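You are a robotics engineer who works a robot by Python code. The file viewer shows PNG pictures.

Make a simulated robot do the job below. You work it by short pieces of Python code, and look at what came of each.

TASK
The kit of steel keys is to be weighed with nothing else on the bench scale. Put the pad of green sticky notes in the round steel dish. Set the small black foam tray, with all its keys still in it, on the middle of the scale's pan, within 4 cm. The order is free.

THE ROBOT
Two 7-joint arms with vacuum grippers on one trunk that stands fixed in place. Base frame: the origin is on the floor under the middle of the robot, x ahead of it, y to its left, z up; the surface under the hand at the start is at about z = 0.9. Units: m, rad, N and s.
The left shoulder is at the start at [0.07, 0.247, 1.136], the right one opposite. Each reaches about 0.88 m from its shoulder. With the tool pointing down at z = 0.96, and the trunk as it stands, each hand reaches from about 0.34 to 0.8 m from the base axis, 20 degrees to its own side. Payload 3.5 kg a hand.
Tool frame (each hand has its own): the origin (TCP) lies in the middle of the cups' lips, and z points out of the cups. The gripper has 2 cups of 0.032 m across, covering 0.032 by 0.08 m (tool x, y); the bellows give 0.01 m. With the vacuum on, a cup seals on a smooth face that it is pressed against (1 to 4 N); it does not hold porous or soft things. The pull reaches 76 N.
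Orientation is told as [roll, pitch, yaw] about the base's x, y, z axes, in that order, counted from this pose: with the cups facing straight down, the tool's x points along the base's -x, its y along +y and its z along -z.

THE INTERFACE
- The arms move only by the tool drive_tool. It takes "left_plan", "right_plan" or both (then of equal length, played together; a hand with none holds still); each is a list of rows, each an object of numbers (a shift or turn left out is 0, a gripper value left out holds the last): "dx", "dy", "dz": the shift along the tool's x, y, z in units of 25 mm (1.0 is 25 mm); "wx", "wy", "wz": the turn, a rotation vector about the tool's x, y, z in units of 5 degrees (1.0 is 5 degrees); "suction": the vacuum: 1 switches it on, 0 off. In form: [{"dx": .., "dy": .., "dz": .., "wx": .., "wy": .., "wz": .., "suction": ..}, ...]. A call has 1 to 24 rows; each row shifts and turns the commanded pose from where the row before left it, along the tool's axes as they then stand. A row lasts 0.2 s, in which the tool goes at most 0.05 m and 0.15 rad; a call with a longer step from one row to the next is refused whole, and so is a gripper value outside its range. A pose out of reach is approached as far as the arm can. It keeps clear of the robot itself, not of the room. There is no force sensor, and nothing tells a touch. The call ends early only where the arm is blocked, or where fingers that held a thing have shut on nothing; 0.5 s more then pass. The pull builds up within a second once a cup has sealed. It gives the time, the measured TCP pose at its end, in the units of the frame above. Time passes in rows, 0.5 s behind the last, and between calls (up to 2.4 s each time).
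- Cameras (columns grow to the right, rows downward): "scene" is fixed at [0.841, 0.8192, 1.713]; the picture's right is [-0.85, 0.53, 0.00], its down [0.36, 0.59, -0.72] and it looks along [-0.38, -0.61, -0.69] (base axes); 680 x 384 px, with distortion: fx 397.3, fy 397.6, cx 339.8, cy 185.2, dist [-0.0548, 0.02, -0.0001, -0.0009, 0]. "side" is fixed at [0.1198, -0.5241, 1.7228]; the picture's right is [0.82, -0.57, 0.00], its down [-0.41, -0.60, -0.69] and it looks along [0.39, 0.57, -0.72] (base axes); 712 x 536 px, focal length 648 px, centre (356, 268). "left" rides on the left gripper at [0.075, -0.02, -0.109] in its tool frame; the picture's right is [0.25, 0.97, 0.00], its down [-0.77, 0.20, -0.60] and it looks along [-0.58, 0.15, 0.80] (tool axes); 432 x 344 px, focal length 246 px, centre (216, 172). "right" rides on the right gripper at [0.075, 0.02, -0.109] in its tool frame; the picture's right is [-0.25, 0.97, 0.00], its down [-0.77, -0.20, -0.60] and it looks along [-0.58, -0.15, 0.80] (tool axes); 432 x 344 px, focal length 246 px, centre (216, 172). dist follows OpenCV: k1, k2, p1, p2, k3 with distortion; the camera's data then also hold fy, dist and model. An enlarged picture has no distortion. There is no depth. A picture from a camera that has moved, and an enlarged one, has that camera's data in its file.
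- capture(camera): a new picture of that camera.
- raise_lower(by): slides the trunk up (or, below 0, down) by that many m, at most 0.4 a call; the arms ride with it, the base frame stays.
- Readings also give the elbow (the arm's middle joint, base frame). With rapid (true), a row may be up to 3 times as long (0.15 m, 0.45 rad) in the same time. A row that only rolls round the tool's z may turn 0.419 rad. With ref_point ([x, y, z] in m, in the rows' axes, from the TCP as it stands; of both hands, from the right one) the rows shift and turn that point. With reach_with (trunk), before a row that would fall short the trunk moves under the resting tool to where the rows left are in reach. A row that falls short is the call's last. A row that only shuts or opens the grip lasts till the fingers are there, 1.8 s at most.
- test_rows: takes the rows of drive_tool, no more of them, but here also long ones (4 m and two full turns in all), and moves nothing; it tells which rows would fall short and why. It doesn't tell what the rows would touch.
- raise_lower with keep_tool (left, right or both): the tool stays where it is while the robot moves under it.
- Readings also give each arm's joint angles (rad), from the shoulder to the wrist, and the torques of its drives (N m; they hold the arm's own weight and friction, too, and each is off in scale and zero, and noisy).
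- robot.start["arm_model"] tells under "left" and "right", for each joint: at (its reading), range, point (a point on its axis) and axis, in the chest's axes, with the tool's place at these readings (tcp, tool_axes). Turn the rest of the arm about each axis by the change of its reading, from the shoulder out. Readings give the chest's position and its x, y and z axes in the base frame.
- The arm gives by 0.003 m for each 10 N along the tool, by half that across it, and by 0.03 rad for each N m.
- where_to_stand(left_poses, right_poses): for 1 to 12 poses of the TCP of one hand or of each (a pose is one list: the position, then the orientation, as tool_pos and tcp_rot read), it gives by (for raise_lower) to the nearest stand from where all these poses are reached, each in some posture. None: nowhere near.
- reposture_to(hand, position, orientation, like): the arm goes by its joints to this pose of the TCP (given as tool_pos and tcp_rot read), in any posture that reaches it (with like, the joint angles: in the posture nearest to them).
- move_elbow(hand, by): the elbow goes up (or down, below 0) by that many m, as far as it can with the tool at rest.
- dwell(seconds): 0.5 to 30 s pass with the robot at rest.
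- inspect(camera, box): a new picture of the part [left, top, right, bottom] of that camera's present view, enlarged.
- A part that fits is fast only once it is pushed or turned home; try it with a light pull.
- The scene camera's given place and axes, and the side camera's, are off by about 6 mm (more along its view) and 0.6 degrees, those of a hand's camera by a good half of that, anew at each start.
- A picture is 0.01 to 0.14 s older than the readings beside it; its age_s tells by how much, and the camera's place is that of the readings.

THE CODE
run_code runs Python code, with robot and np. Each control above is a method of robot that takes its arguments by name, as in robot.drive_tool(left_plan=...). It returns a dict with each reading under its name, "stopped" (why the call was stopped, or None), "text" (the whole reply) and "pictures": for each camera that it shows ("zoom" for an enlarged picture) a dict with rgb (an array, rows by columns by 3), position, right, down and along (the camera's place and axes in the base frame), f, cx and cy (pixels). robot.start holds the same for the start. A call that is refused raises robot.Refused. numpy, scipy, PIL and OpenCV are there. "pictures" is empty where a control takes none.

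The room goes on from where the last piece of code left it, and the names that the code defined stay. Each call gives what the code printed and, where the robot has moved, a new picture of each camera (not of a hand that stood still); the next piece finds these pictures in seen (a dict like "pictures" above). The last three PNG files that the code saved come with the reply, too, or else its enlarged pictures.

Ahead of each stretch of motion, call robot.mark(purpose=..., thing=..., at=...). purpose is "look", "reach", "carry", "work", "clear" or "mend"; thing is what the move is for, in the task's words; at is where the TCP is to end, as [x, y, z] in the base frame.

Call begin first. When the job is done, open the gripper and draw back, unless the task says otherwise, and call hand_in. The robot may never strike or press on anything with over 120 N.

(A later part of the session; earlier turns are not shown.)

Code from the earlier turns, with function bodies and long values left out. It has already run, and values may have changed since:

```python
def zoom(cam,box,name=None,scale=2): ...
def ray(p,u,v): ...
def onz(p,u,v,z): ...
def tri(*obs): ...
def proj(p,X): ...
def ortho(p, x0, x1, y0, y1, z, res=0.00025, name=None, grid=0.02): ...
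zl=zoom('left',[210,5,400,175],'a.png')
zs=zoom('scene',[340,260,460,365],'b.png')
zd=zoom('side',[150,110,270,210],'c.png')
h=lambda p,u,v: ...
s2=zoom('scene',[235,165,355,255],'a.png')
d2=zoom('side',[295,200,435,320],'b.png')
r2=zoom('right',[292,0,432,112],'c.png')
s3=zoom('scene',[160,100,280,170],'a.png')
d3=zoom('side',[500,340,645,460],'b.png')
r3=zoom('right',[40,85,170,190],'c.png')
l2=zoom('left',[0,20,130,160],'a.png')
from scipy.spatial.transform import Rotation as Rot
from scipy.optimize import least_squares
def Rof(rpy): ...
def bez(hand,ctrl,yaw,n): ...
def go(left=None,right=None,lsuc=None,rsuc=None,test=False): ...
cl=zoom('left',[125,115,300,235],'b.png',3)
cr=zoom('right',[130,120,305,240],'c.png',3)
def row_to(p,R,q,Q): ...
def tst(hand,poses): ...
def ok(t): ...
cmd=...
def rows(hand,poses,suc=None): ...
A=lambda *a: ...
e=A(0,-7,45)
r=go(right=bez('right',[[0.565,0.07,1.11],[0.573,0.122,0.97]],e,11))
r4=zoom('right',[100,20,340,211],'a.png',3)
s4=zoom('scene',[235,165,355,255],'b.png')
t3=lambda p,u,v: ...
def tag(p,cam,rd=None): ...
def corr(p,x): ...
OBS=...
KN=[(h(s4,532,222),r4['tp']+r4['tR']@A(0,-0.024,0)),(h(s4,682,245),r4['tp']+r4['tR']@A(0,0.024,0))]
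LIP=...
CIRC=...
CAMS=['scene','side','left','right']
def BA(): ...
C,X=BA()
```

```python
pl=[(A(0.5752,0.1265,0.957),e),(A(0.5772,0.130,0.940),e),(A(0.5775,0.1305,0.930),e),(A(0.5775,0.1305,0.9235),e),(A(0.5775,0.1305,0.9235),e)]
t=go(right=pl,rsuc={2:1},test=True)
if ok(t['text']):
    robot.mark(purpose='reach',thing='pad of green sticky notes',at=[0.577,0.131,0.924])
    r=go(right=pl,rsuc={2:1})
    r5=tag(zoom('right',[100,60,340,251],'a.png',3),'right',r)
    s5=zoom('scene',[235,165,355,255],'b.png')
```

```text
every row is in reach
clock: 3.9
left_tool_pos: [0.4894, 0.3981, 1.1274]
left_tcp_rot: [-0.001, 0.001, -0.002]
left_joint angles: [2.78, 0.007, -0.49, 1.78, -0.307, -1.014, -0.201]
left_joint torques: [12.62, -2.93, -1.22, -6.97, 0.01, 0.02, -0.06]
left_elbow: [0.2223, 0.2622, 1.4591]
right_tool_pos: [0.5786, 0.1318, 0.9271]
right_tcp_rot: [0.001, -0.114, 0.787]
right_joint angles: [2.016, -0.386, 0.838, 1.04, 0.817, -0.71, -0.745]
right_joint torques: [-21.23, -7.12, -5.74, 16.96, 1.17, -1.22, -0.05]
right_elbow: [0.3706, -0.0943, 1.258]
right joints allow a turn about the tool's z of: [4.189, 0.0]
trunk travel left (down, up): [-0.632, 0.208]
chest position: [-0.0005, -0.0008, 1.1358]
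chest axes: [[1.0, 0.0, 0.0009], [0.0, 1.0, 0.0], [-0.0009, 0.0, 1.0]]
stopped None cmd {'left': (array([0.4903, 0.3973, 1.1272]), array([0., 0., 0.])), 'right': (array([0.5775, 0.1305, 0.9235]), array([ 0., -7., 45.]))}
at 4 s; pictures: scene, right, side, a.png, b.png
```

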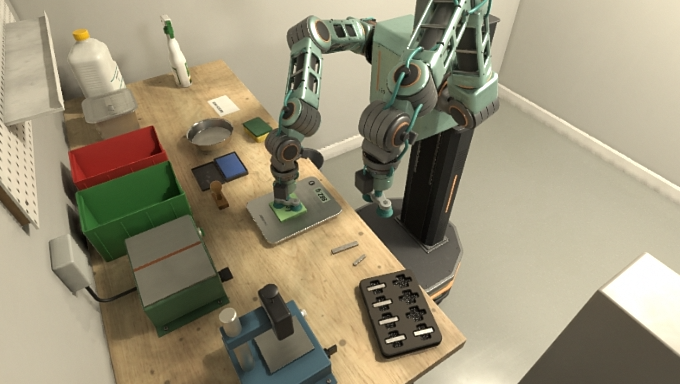

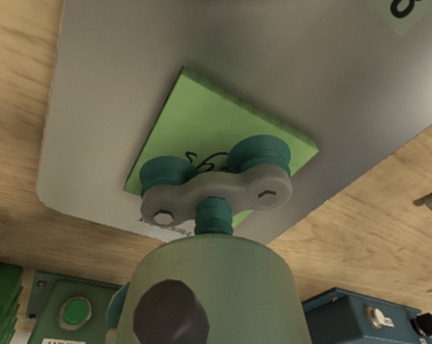

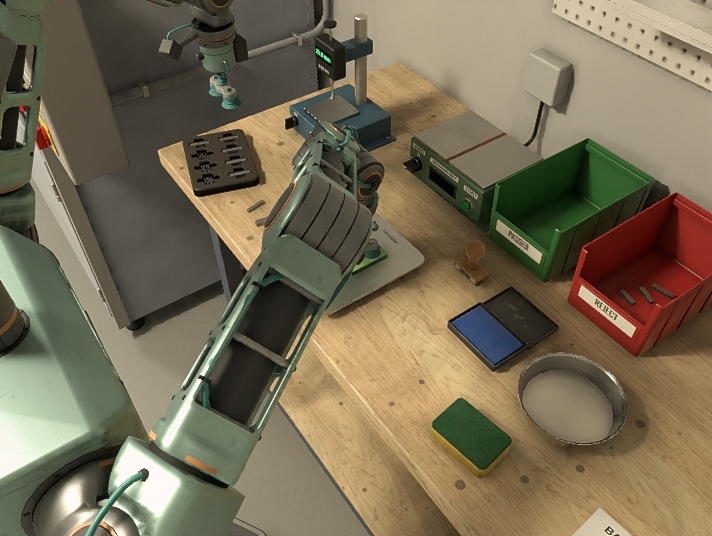

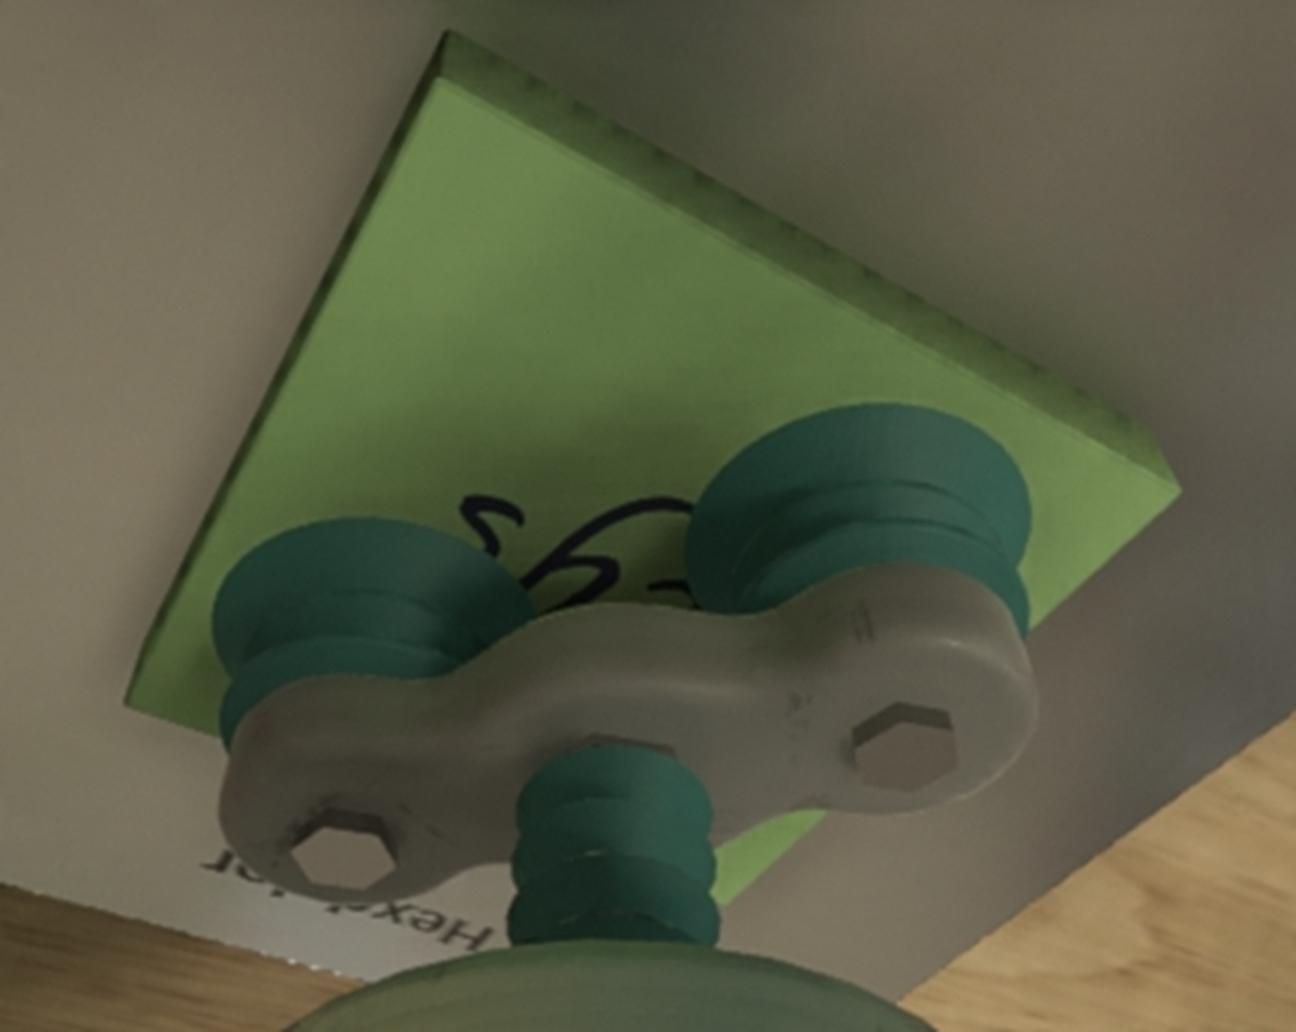

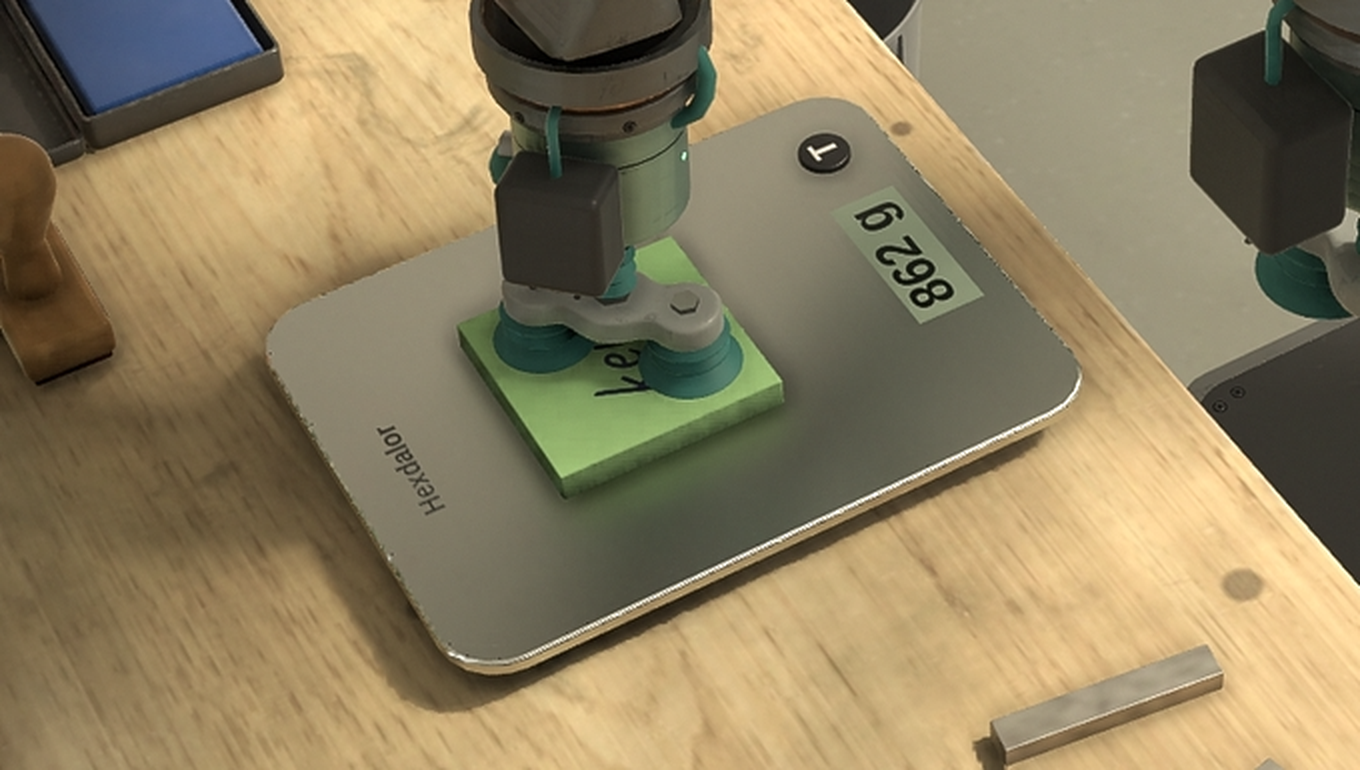

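```python
s5=zoom('scene',[235,165,355,255],'b.png',1)
e2=A(0,0,45)
lift=[(A(0.577,0.130,0.930),e),(A(0.575,0.127,0.945),e),(A(0.572,0.118,0.968),e)]
Rp=bez('right',[[0.572,0.124,1.04],[0.58,-0.02,1.04],[0.645,-0.285,1.05],[0.646,-0.290,0.975]],e2,20)
for p,w in Rp: print(p,w)
go(right=Rp,test=True);
```

```text
[0.5774 0.1303 0.9266] [ 0.     -6.9569 45.    ]
[0.577  0.1292 0.9356] [ 0.     -6.8287 45.    ]
[0.5765 0.1257 0.9501] [ 0.     -6.6185 45.    ]
[0.5763 0.1169 0.9684] [ 0.     -6.3316 45.    ]
[0.577  0.1001 0.9873] [ 0.     -5.9749 45.    ]
[0.5791 0.0752 1.0032] [ 0.     -5.5572 45.    ]
[0.5826 0.0444 1.0151] [ 0.    -5.089 45.   ]
[0.5874 0.0097 1.0234] [ 0.     -4.5816 45.    ]
[ 0.5931 -0.0275  1.0287] [ 0.     -4.0475 45.    ]
[ 0.5996 -0.0657  1.0316] [ 0.  -3.5 45. ]
[ 0.6066 -0.104   1.0323] [ 0.     -2.9525 45.    ]
[ 0.6137 -0.1412  1.0312] [ 0.     -2.4184 45.    ]
[ 0.6209 -0.1764  1.0282] [ 0.    -1.911 45.   ]
[ 0.6277 -0.2086  1.0234] [ 0.     -1.4428 45.    ]
[ 0.6338 -0.2369  1.0168] [ 0.     -1.0251 45.    ]
[ 0.6391 -0.2601  1.0082] [ 0.     -0.6684 45.    ]
[ 0.643  -0.2771  0.9977] [ 0.     -0.3815 45.    ]
[ 0.6452 -0.2866  0.9866] [ 0.     -0.1713 45.    ]
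[ 0.6459 -0.2896  0.978 ] [ 0.     -0.0431 45.    ]
[ 0.646 -0.29   0.975] [ 0.  0. 45.]
every row is in reach
at 4 s; pictures: scene, side, b.png
```

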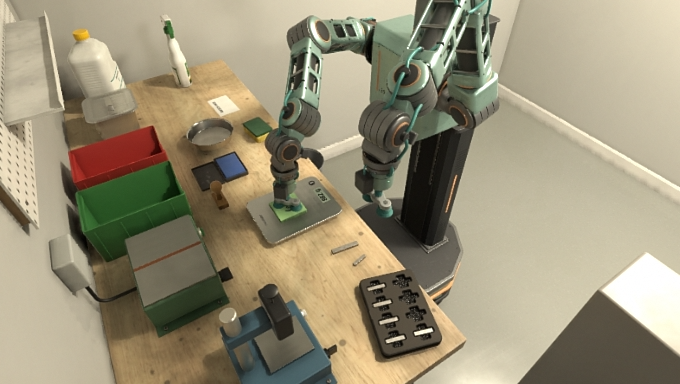

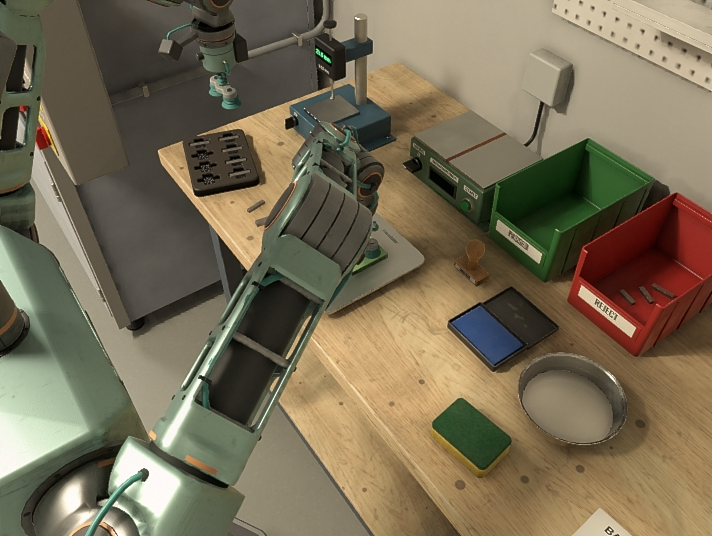

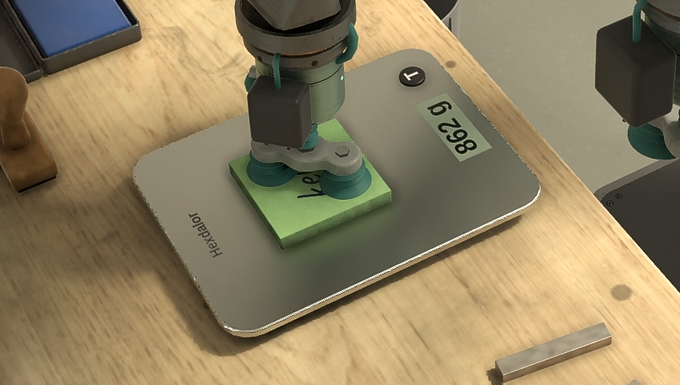

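```python
robot.mark(purpose='carry',thing='pad of green sticky notes',at=[0.646,-0.290,0.924])
r=go(right=[(A(0.5774,0.1303,0.928),e),(A(0.577,0.129,0.940),e),(A(0.5765,0.124,0.958),A(0,-6.5,45)),(A(0.5763,0.115,0.972),A(0,-6,45))])
r6=tag(zoom('right',[100,60,340,251],'a.png',3),'right',r)
s6=zoom('scene',[235,165,355,255],'b.png')
```

```text
clock: 5.0
left_tool_pos: [0.4908, 0.3982, 1.1277]
left_tcp_rot: [-0.001, 0.001, -0.002]
left_joint angles: [2.78, 0.009, -0.489, 1.78, -0.307, -1.016, -0.201]
left_joint torques: [13.1, -3.25, -1.36, -6.8, 0.02, -0.05, -0.03]
left_elbow: [0.2223, 0.2622, 1.4591]
right_tool_pos: [0.5767, 0.1134, 0.9733]
right_tcp_rot: [-0.003, -0.107, 0.786]
right_joint angles: [2.119, -0.337, 0.866, 1.105, 0.838, -0.766, -0.752]
right_joint torques: [-16.98, -6.8, -4.91, 14.36, 0.98, -1.04, -0.1]
right_elbow: [0.3601, -0.1053, 1.289]
right joints allow a turn about the tool's z of: [4.189, -0.349]
trunk travel left (down, up): [-0.632, 0.208]
chest position: [-0.0001, -0.0008, 1.1354]
chest axes: [[1.0, 0.0, 0.0001], [0.0, 1.0, 0.0002], [-0.0001, -0.0002, 1.0]]
stopped None cmd {'left': (array([0.4903, 0.3973, 1.1272]), array([0., 0., 0.])), 'right': (array([0.5763, 0.115 , 0.972 ]), array([ 0., -6., 45.]))}
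at 5 s; pictures: scene, right, side, a.png, b.png
```

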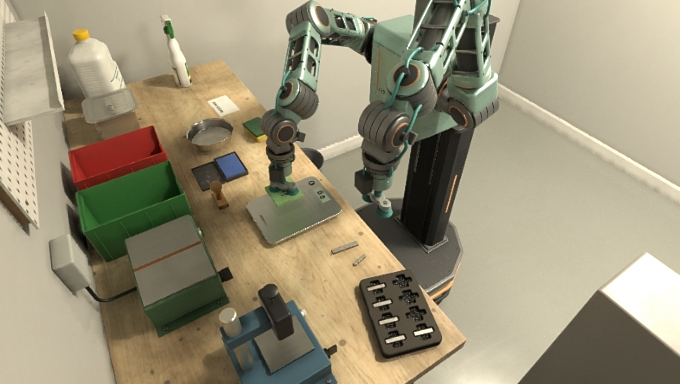

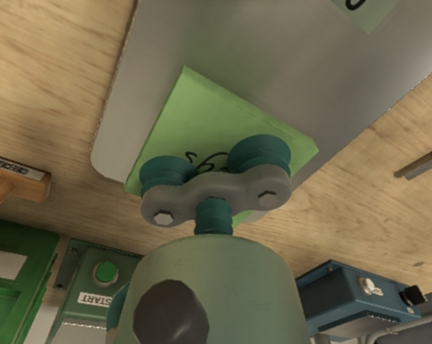

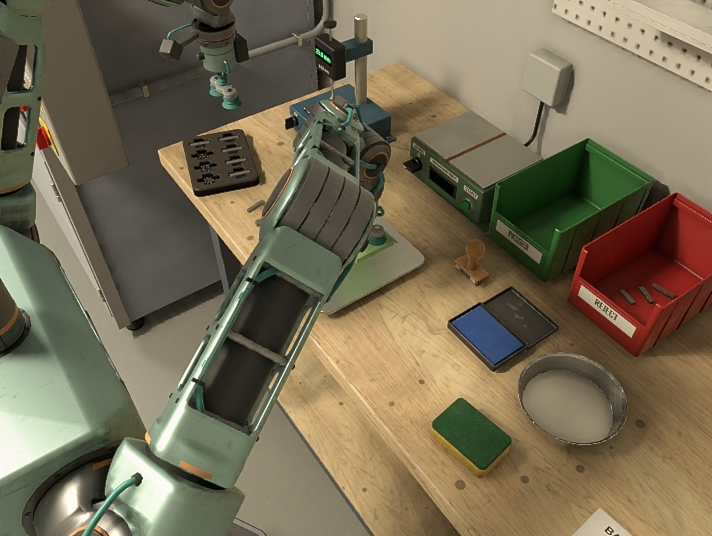

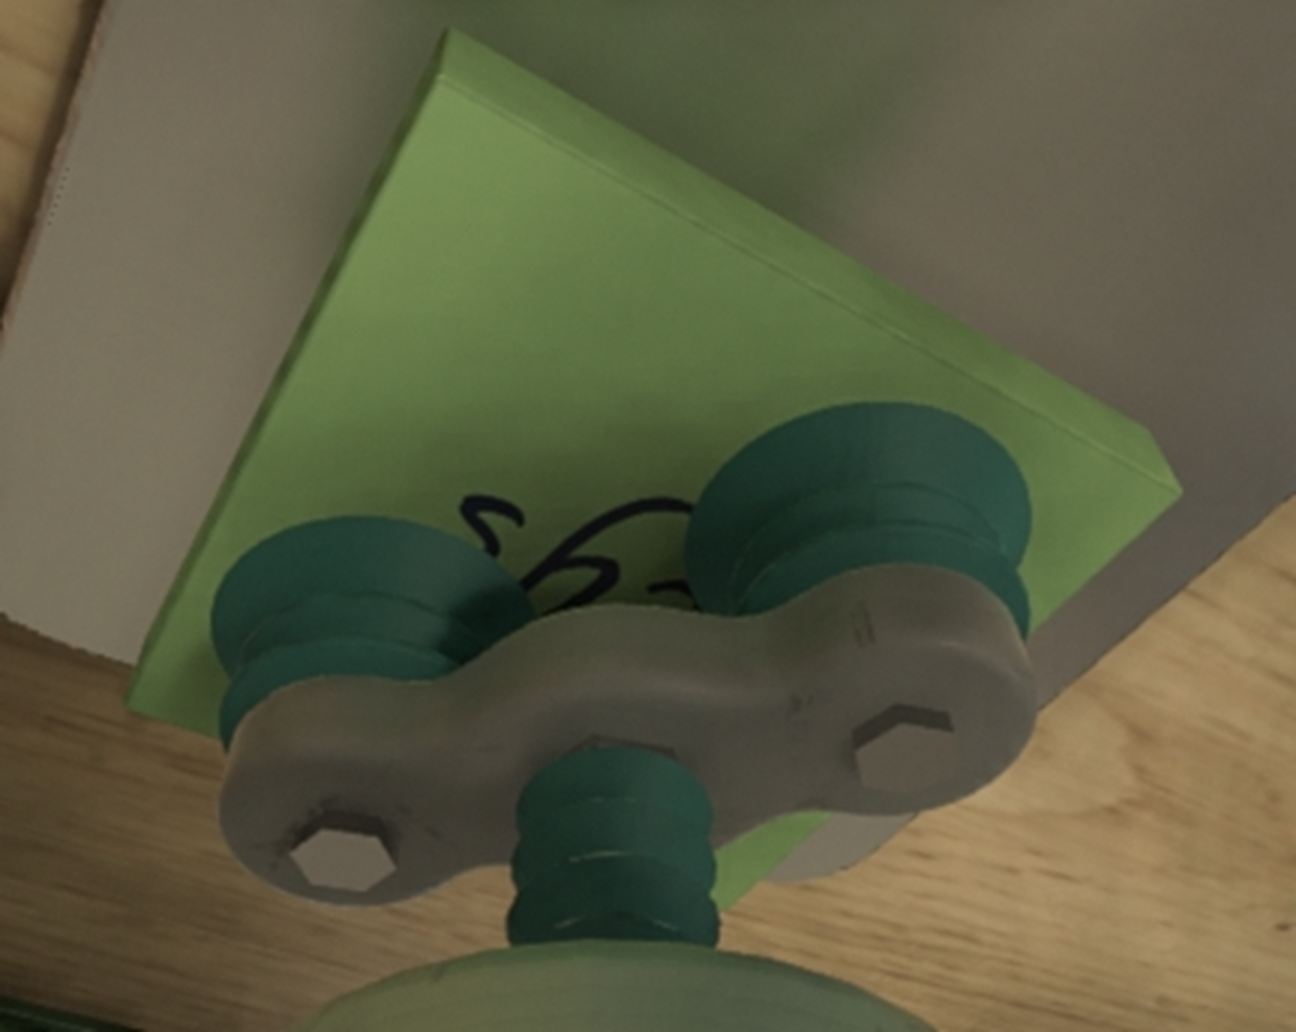

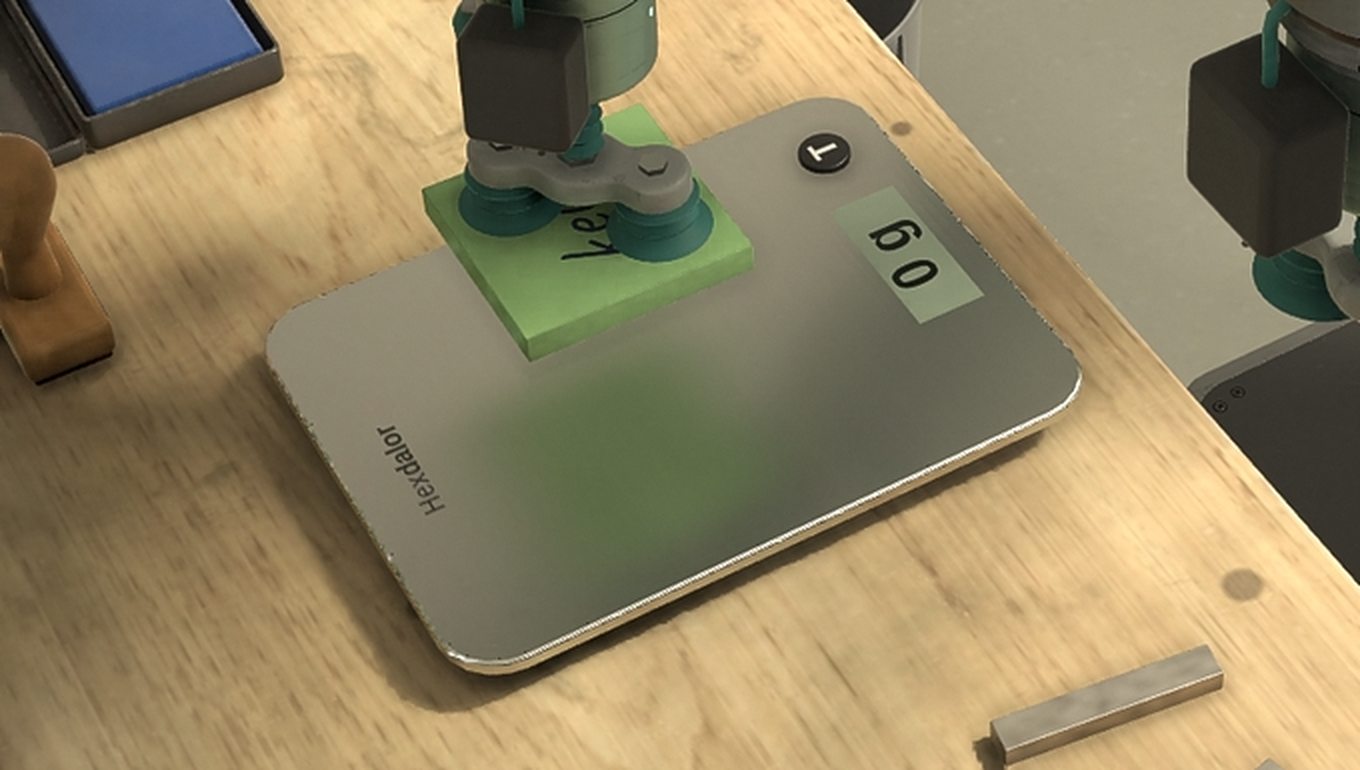

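```python
tag(s6,'scene')
cc=lambda p:corr(p,C[p['cam']])
Q={}
for n,a,b in [('NR',(641,104),(440,77)),('FR',(422,190),(127,707)),('NL',(753,245),(1182,492))]:
    x,er=tri(h(cc(s6),*a),t3(cc(r6),*b));Q[n]=x;print(n,x,er,r6['tR'].T@(x-r6['tp']))
loc={'NR':A(-.038,-.038,0),'FR':A(.038,-.038,0),'NL':A(-.038,.038,0),'FL':A(.038,.038,0)}
ob=[('NR',h(cc(s6),641,104)),('FR',h(cc(s6),422,190)),('NL',h(cc(s6),753,245)),('FL',h(cc(s6),528,339)),('NR',t3(cc(r6),440,77)),('FR',t3(cc(r6),127,707)),('NL',t3(cc(r6),1182,492))]
def f(x):
    o=[]
    for n,b in ob:
        oo,d=ray(*b);o+=list(np.cross(x[:3]+Rot.from_rotvec(x[3:]).apply(loc[n])-oo,d))
    return o
s=least_squares(f,np.r_[r6['tp'],0,0,0]);print(s.x[:3]-r6['tp'],np.degrees(s.x[3:]),np.abs(s.fun).max())
ortho(cc(s6),0.42,0.70,0.02,0.26,0.9195,res=0.0003,name='b.png');
```

```text
NR [0.5373 0.0777 0.9735] [0.0003, 0.0003] [ 0.0528  0.0026 -0.0059]
FR [0.613  0.0778 0.9746] [0.0002, 0.0002] [-0.0006 -0.0509 -0.0011]
NL [0.5372 0.1535 0.9743] [0.0001, 0.0001] [-0.0006  0.0562 -0.0011]
[-0.0016  0.0023  0.0012] [ 0.7108 -0.8724  0.1416] 0.00037295667896050655
at 5 s; pictures: b.png
```

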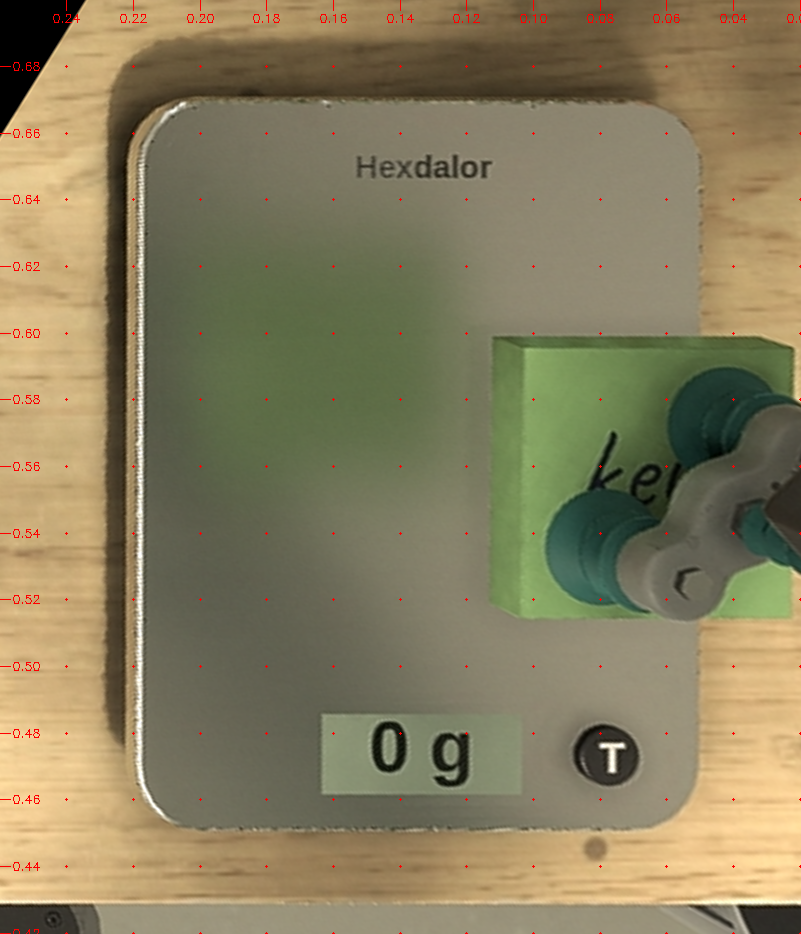

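```python
e2=A(0,-5,45)
Rp=bez('right',[[0.576,0.07,1.02],[0.60,-0.08,1.01],[0.646,-0.285,1.03],[0.648,-0.292,0.963]],e2,15)
t=go(right=Rp,test=True)
if ok(t['text']):
    robot.mark(purpose='carry',thing='pad of green sticky notes',at=[0.648,-0.292,0.922])
    r=go(right=Rp)
    r7=tag(zoom('right',[70,0,370,239],'a.png',3),'right',r)
    s7=tag(zoom('scene',[160,100,280,170],'b.png'),'scene')
    d7=tag(zoom('side',[500,340,645,460],'c.png'),'side')
```

```text
every row is in reach
clock: 8.5
left_tool_pos: [0.489, 0.3989, 1.127]
left_tcp_rot: [-0.001, 0.001, -0.002]
left_joint angles: [2.782, 0.007, -0.489, 1.778, -0.307, -1.018, -0.201]
left_joint torques: [12.74, -3.45, -1.22, -7.35, -0.03, -0.06, -0.08]
left_elbow: [0.2218, 0.263, 1.4595]
right_tool_pos: [0.6471, -0.2904, 0.9637]
right_tcp_rot: [0.0, -0.09, 0.788]
right_joint angles: [2.194, 0.347, 0.483, 1.339, 0.733, -0.728, -1.337]
right_joint torques: [-20.52, 0.9, -7.17, 13.9, 1.32, -0.21, -0.02]
right_elbow: [0.3623, -0.3556, 1.3134]
right joints allow a turn about the tool's z of: [4.712, -2.967]
trunk travel left (down, up): [-0.632, 0.208]
chest position: [0.0012, 0.0001, 1.1346]
chest axes: [[1.0, 0.0, 0.0], [0.0, 1.0, -0.0003], [0.0, 0.0003, 1.0]]
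stopped None cmd {'left': (array([0.4903, 0.3973, 1.1272]), array([0., 0., 0.])), 'right': (array([ 0.648, -0.292,  0.963]), array([ 0., -5., 45.]))}
at 8 s; pictures: scene, right, side, a.png, b.png, c.png
```

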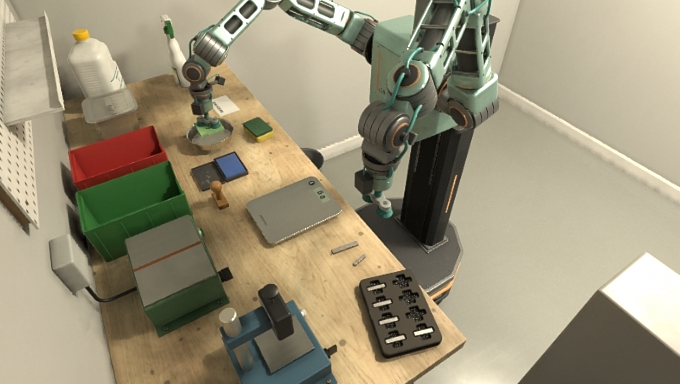

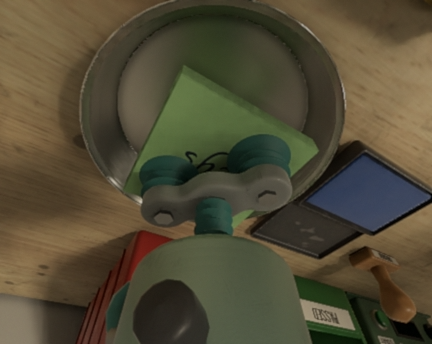

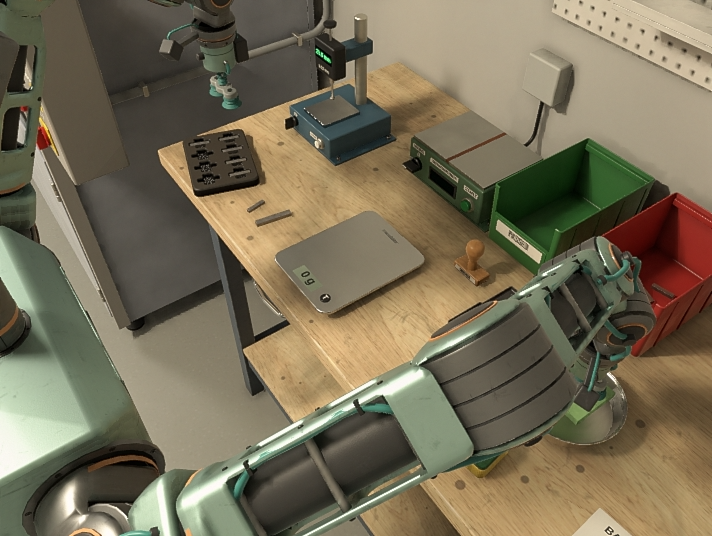

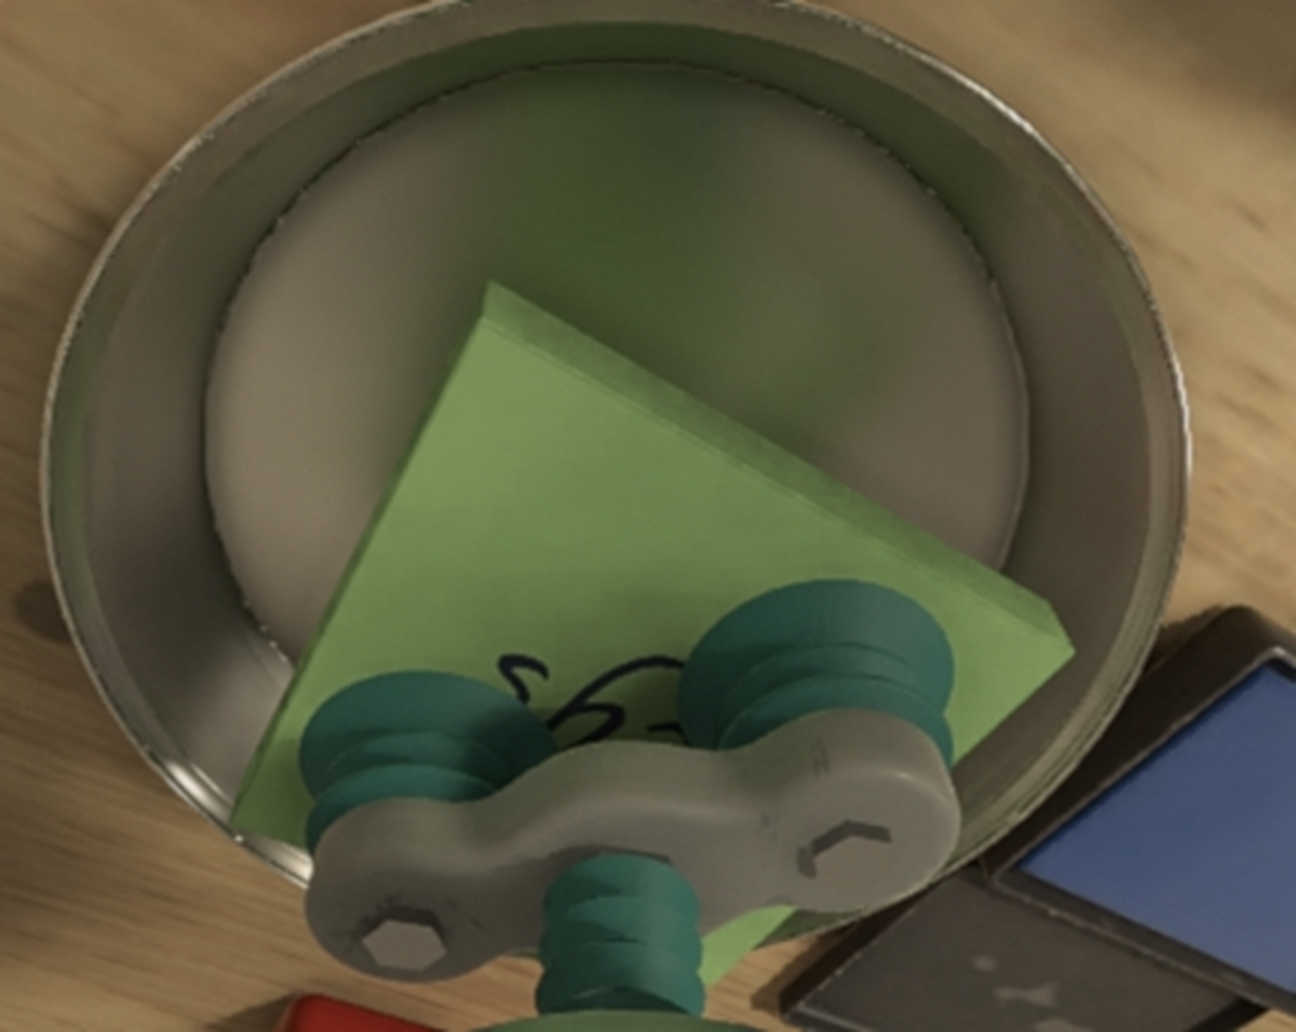

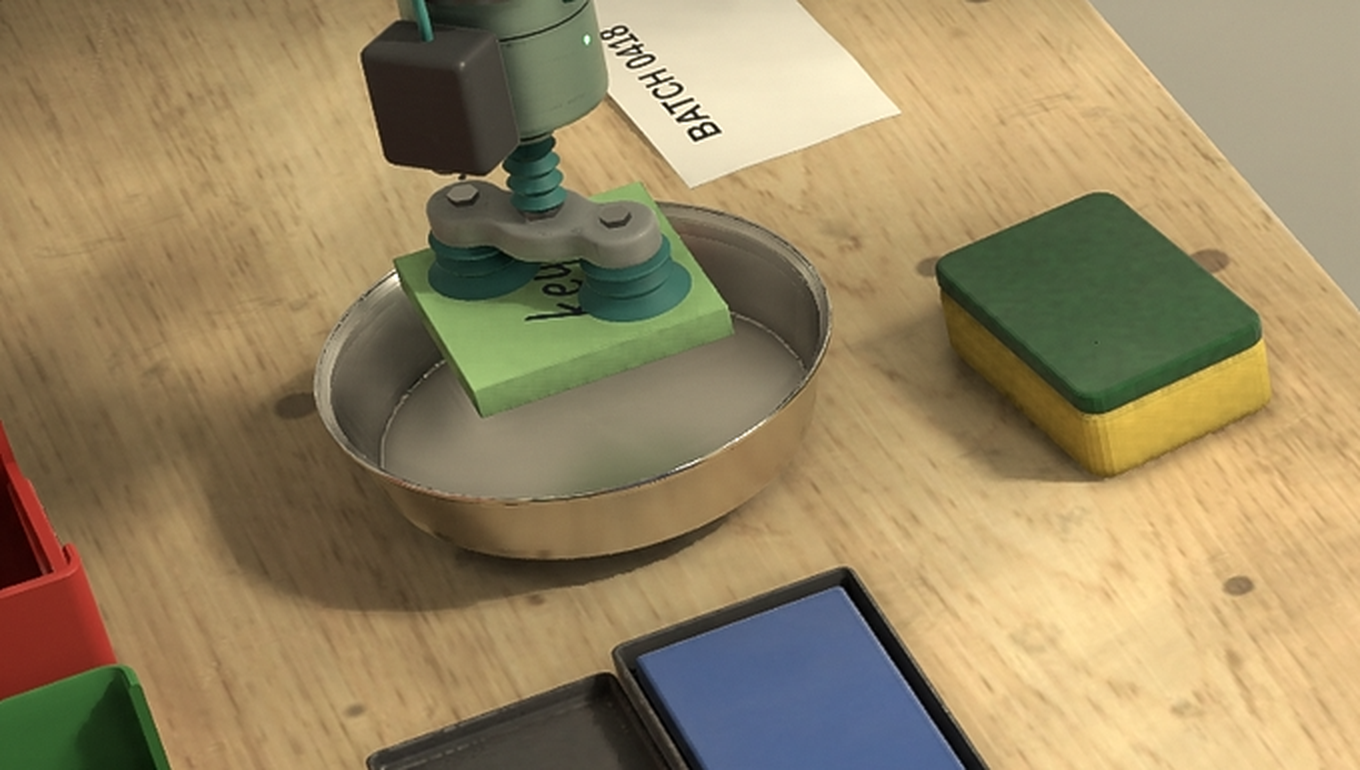

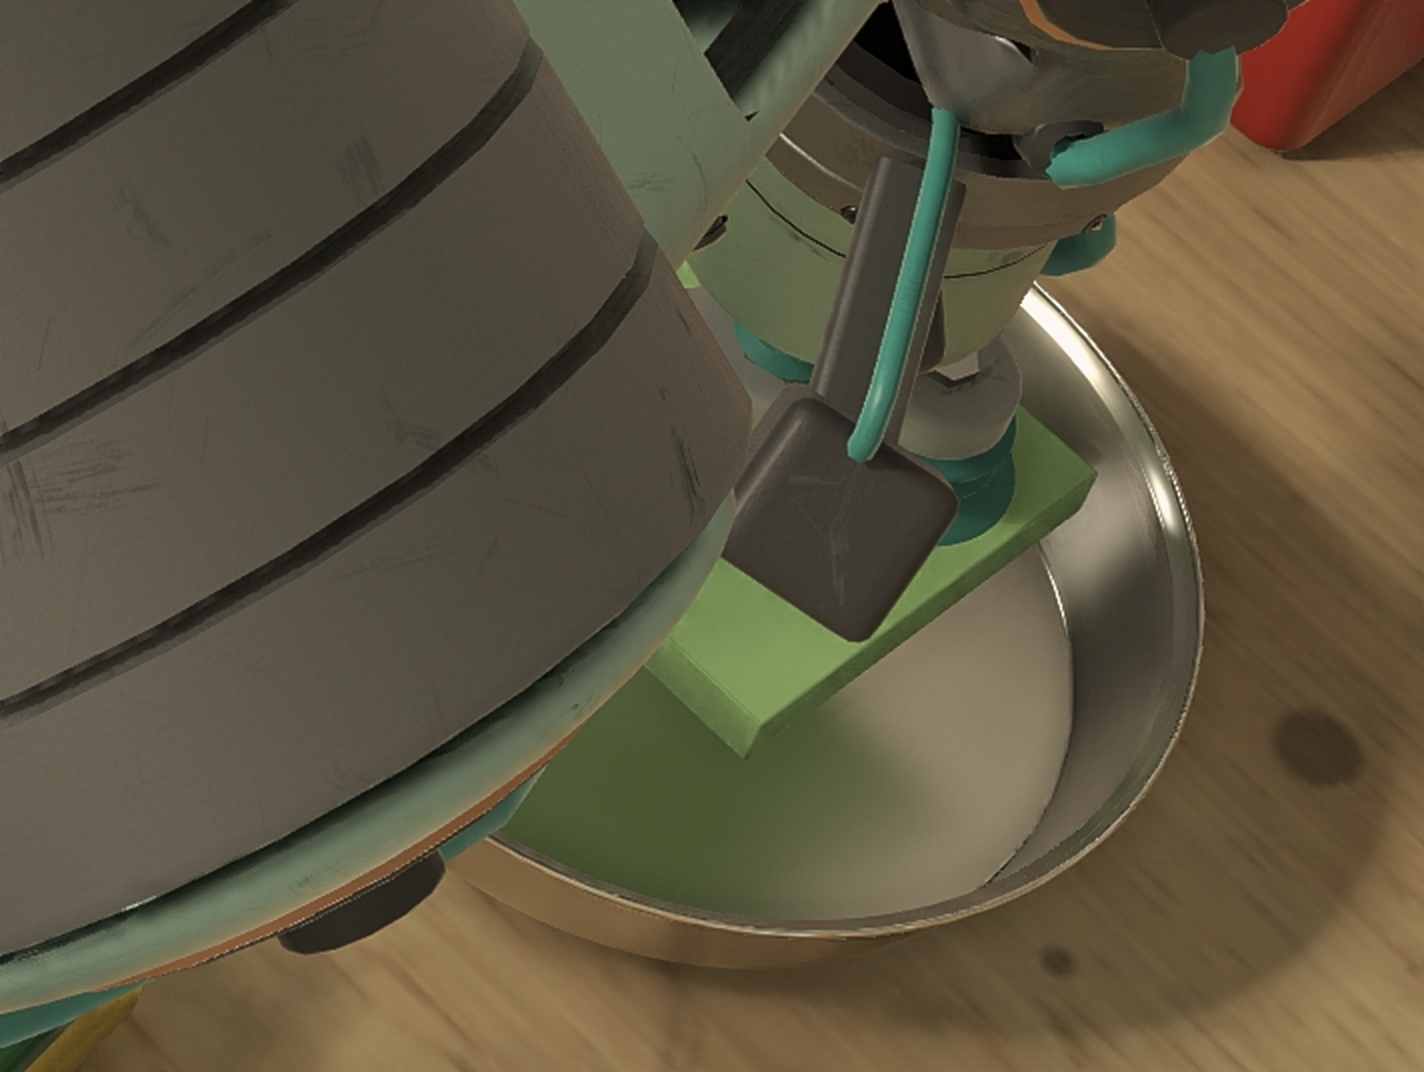

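```python
CIRC['floor']+=[t3(r7,*a) for a in [(204,430),(280,220),(440,97),(620,62),(860,132),(990,280),(1029,430),(260,630)]]
CIRC['rim']+=[t3(r7,*a) for a in [(40,480),(175,155),(1020,115),(1193,460),(165,775),(1100,720)]]
OBS['T_k4']=OBS['T_k4'][:2]
OBS['hNR']=[t3(r7,483,317),h(s7,641,182),h(d7,760,729)]
OBS['hFR']=[t3(r7,231,825),h(s7,393,260),h(d7,1098,471)]
OBS['hNL']=[t3(r7,1075,652),h(s7,729,308)]
OBS['hNRb']=[t3(r7,490,280),h(d7,747,759)]
C,X=BA()
print((X['hFR']+X['hNL'])/2)
```

```text
rms 0.3580518072755046 2.1545787224419106
[[ 0.003   0.0045  0.0022 -0.0038 -0.0007  0.0014]
 [-0.0018 -0.0009 -0.0024  0.0009 -0.0005  0.0048]
 [ 0.     -0.0011 -0.0011  0.0007  0.0033  0.003 ]
 [ 0.0002 -0.0033  0.002   0.0006  0.0083 -0.0046]]
zt zp zk cx cy zf rf zr rr [ 0.9014  0.9295  0.9188  0.6476 -0.2895  0.9139  0.0634  0.9424  0.0751] [0.0008 0.0007 0.001  0.0006 0.0006 0.0009 0.0003 0.0008 0.0003]
key5 [0.4934 0.5929 0.9188]
key1 [0.5152 0.4538 0.9188]
key2 [0.5275 0.4939 0.9188]
key3 [0.54   0.5341 0.9188]
key4 [0.553  0.5742 0.9188]
T_knot [0.4338 0.5602 0.9014]
T_knot2 [0.4691 0.4031 0.9014]
T_k3 [ 0.6877 -0.2337  0.9014]
T_k4 [ 0.7204 -0.3647  0.9014]
T_k5 [ 0.7476 -0.2125  0.9014]
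pFL [0.6158 0.1713 0.9295]
pFR [0.6158 0.0958 0.9295]
pNR [0.5401 0.0958 0.9295]
pNL [0.54   0.1714 0.9295]
pY [0.5647 0.1339 0.9295]
pY2 [0.5831 0.1232 0.9295]
sFR [0.6157 0.0952 0.9203]
sNR [0.5406 0.096  0.9188]
tare [0.4741 0.0784 0.9216]
ink1 [ 0.6746 -0.1754  0.9147]
hNR [ 0.6093 -0.3274  0.9649]
hFR [ 0.6854 -0.327   0.9651]
hNL [ 0.6093 -0.2512  0.9649]
hNRb [ 0.6094 -0.3275  0.956 ]
[ 0.6474 -0.2891  0.965 ]
at 8 s; pictures: none, as the robot has not moved
```

```python
robot.mark(purpose='carry',thing='pad of green sticky notes',at=[0.648,-0.292,0.920])
r=go(right=[(A(0.648,-0.292,z),e2) for z in (0.954,0.939,0.927,0.922,0.920)])
r8=tag(zoom('right',[70,0,370,239],'a.png',3),'right',r)
s8=tag(zoom('scene',[160,100,280,170],'b.png'),'scene')
```

```text
clock: 9.7
left_tool_pos: [0.4903, 0.3993, 1.1265]
left_tcp_rot: [-0.001, 0.001, -0.002]
left_joint angles: [2.782, 0.007, -0.49, 1.78, -0.307, -1.016, -0.201]
left_joint torques: [12.71, -3.11, -1.15, -6.77, -0.01, 0.01, -0.05]
left_elbow: [0.2225, 0.2655, 1.4576]
right_tool_pos: [0.647, -0.2897, 0.923]
right_tcp_rot: [0.0, -0.096, 0.785]
right_joint angles: [2.124, 0.358, 0.485, 1.342, 0.686, -0.661, -1.316]
right_joint torques: [-23.8, 0.36, -8.37, 14.54, 1.5, -0.36, -0.07]
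right_elbow: [0.3735, -0.3571, 1.2911]
right joints allow a turn about the tool's z of: [4.712, -2.967]
trunk travel left (down, up): [-0.632, 0.208]
chest position: [-0.0019, 0.001, 1.1349]
chest axes: [[1.0, 0.0, 0.0009], [0.0, 1.0, -0.0006], [-0.0009, 0.0006, 1.0]]
stopped None cmd {'left': (array([0.4903, 0.3973, 1.1272]), array([0., 0., 0.])), 'right': (array([ 0.648, -0.292,  0.92 ]), array([ 0., -5., 45.]))}
at 10 s; pictures: scene, right, side, a.png, b.png
```

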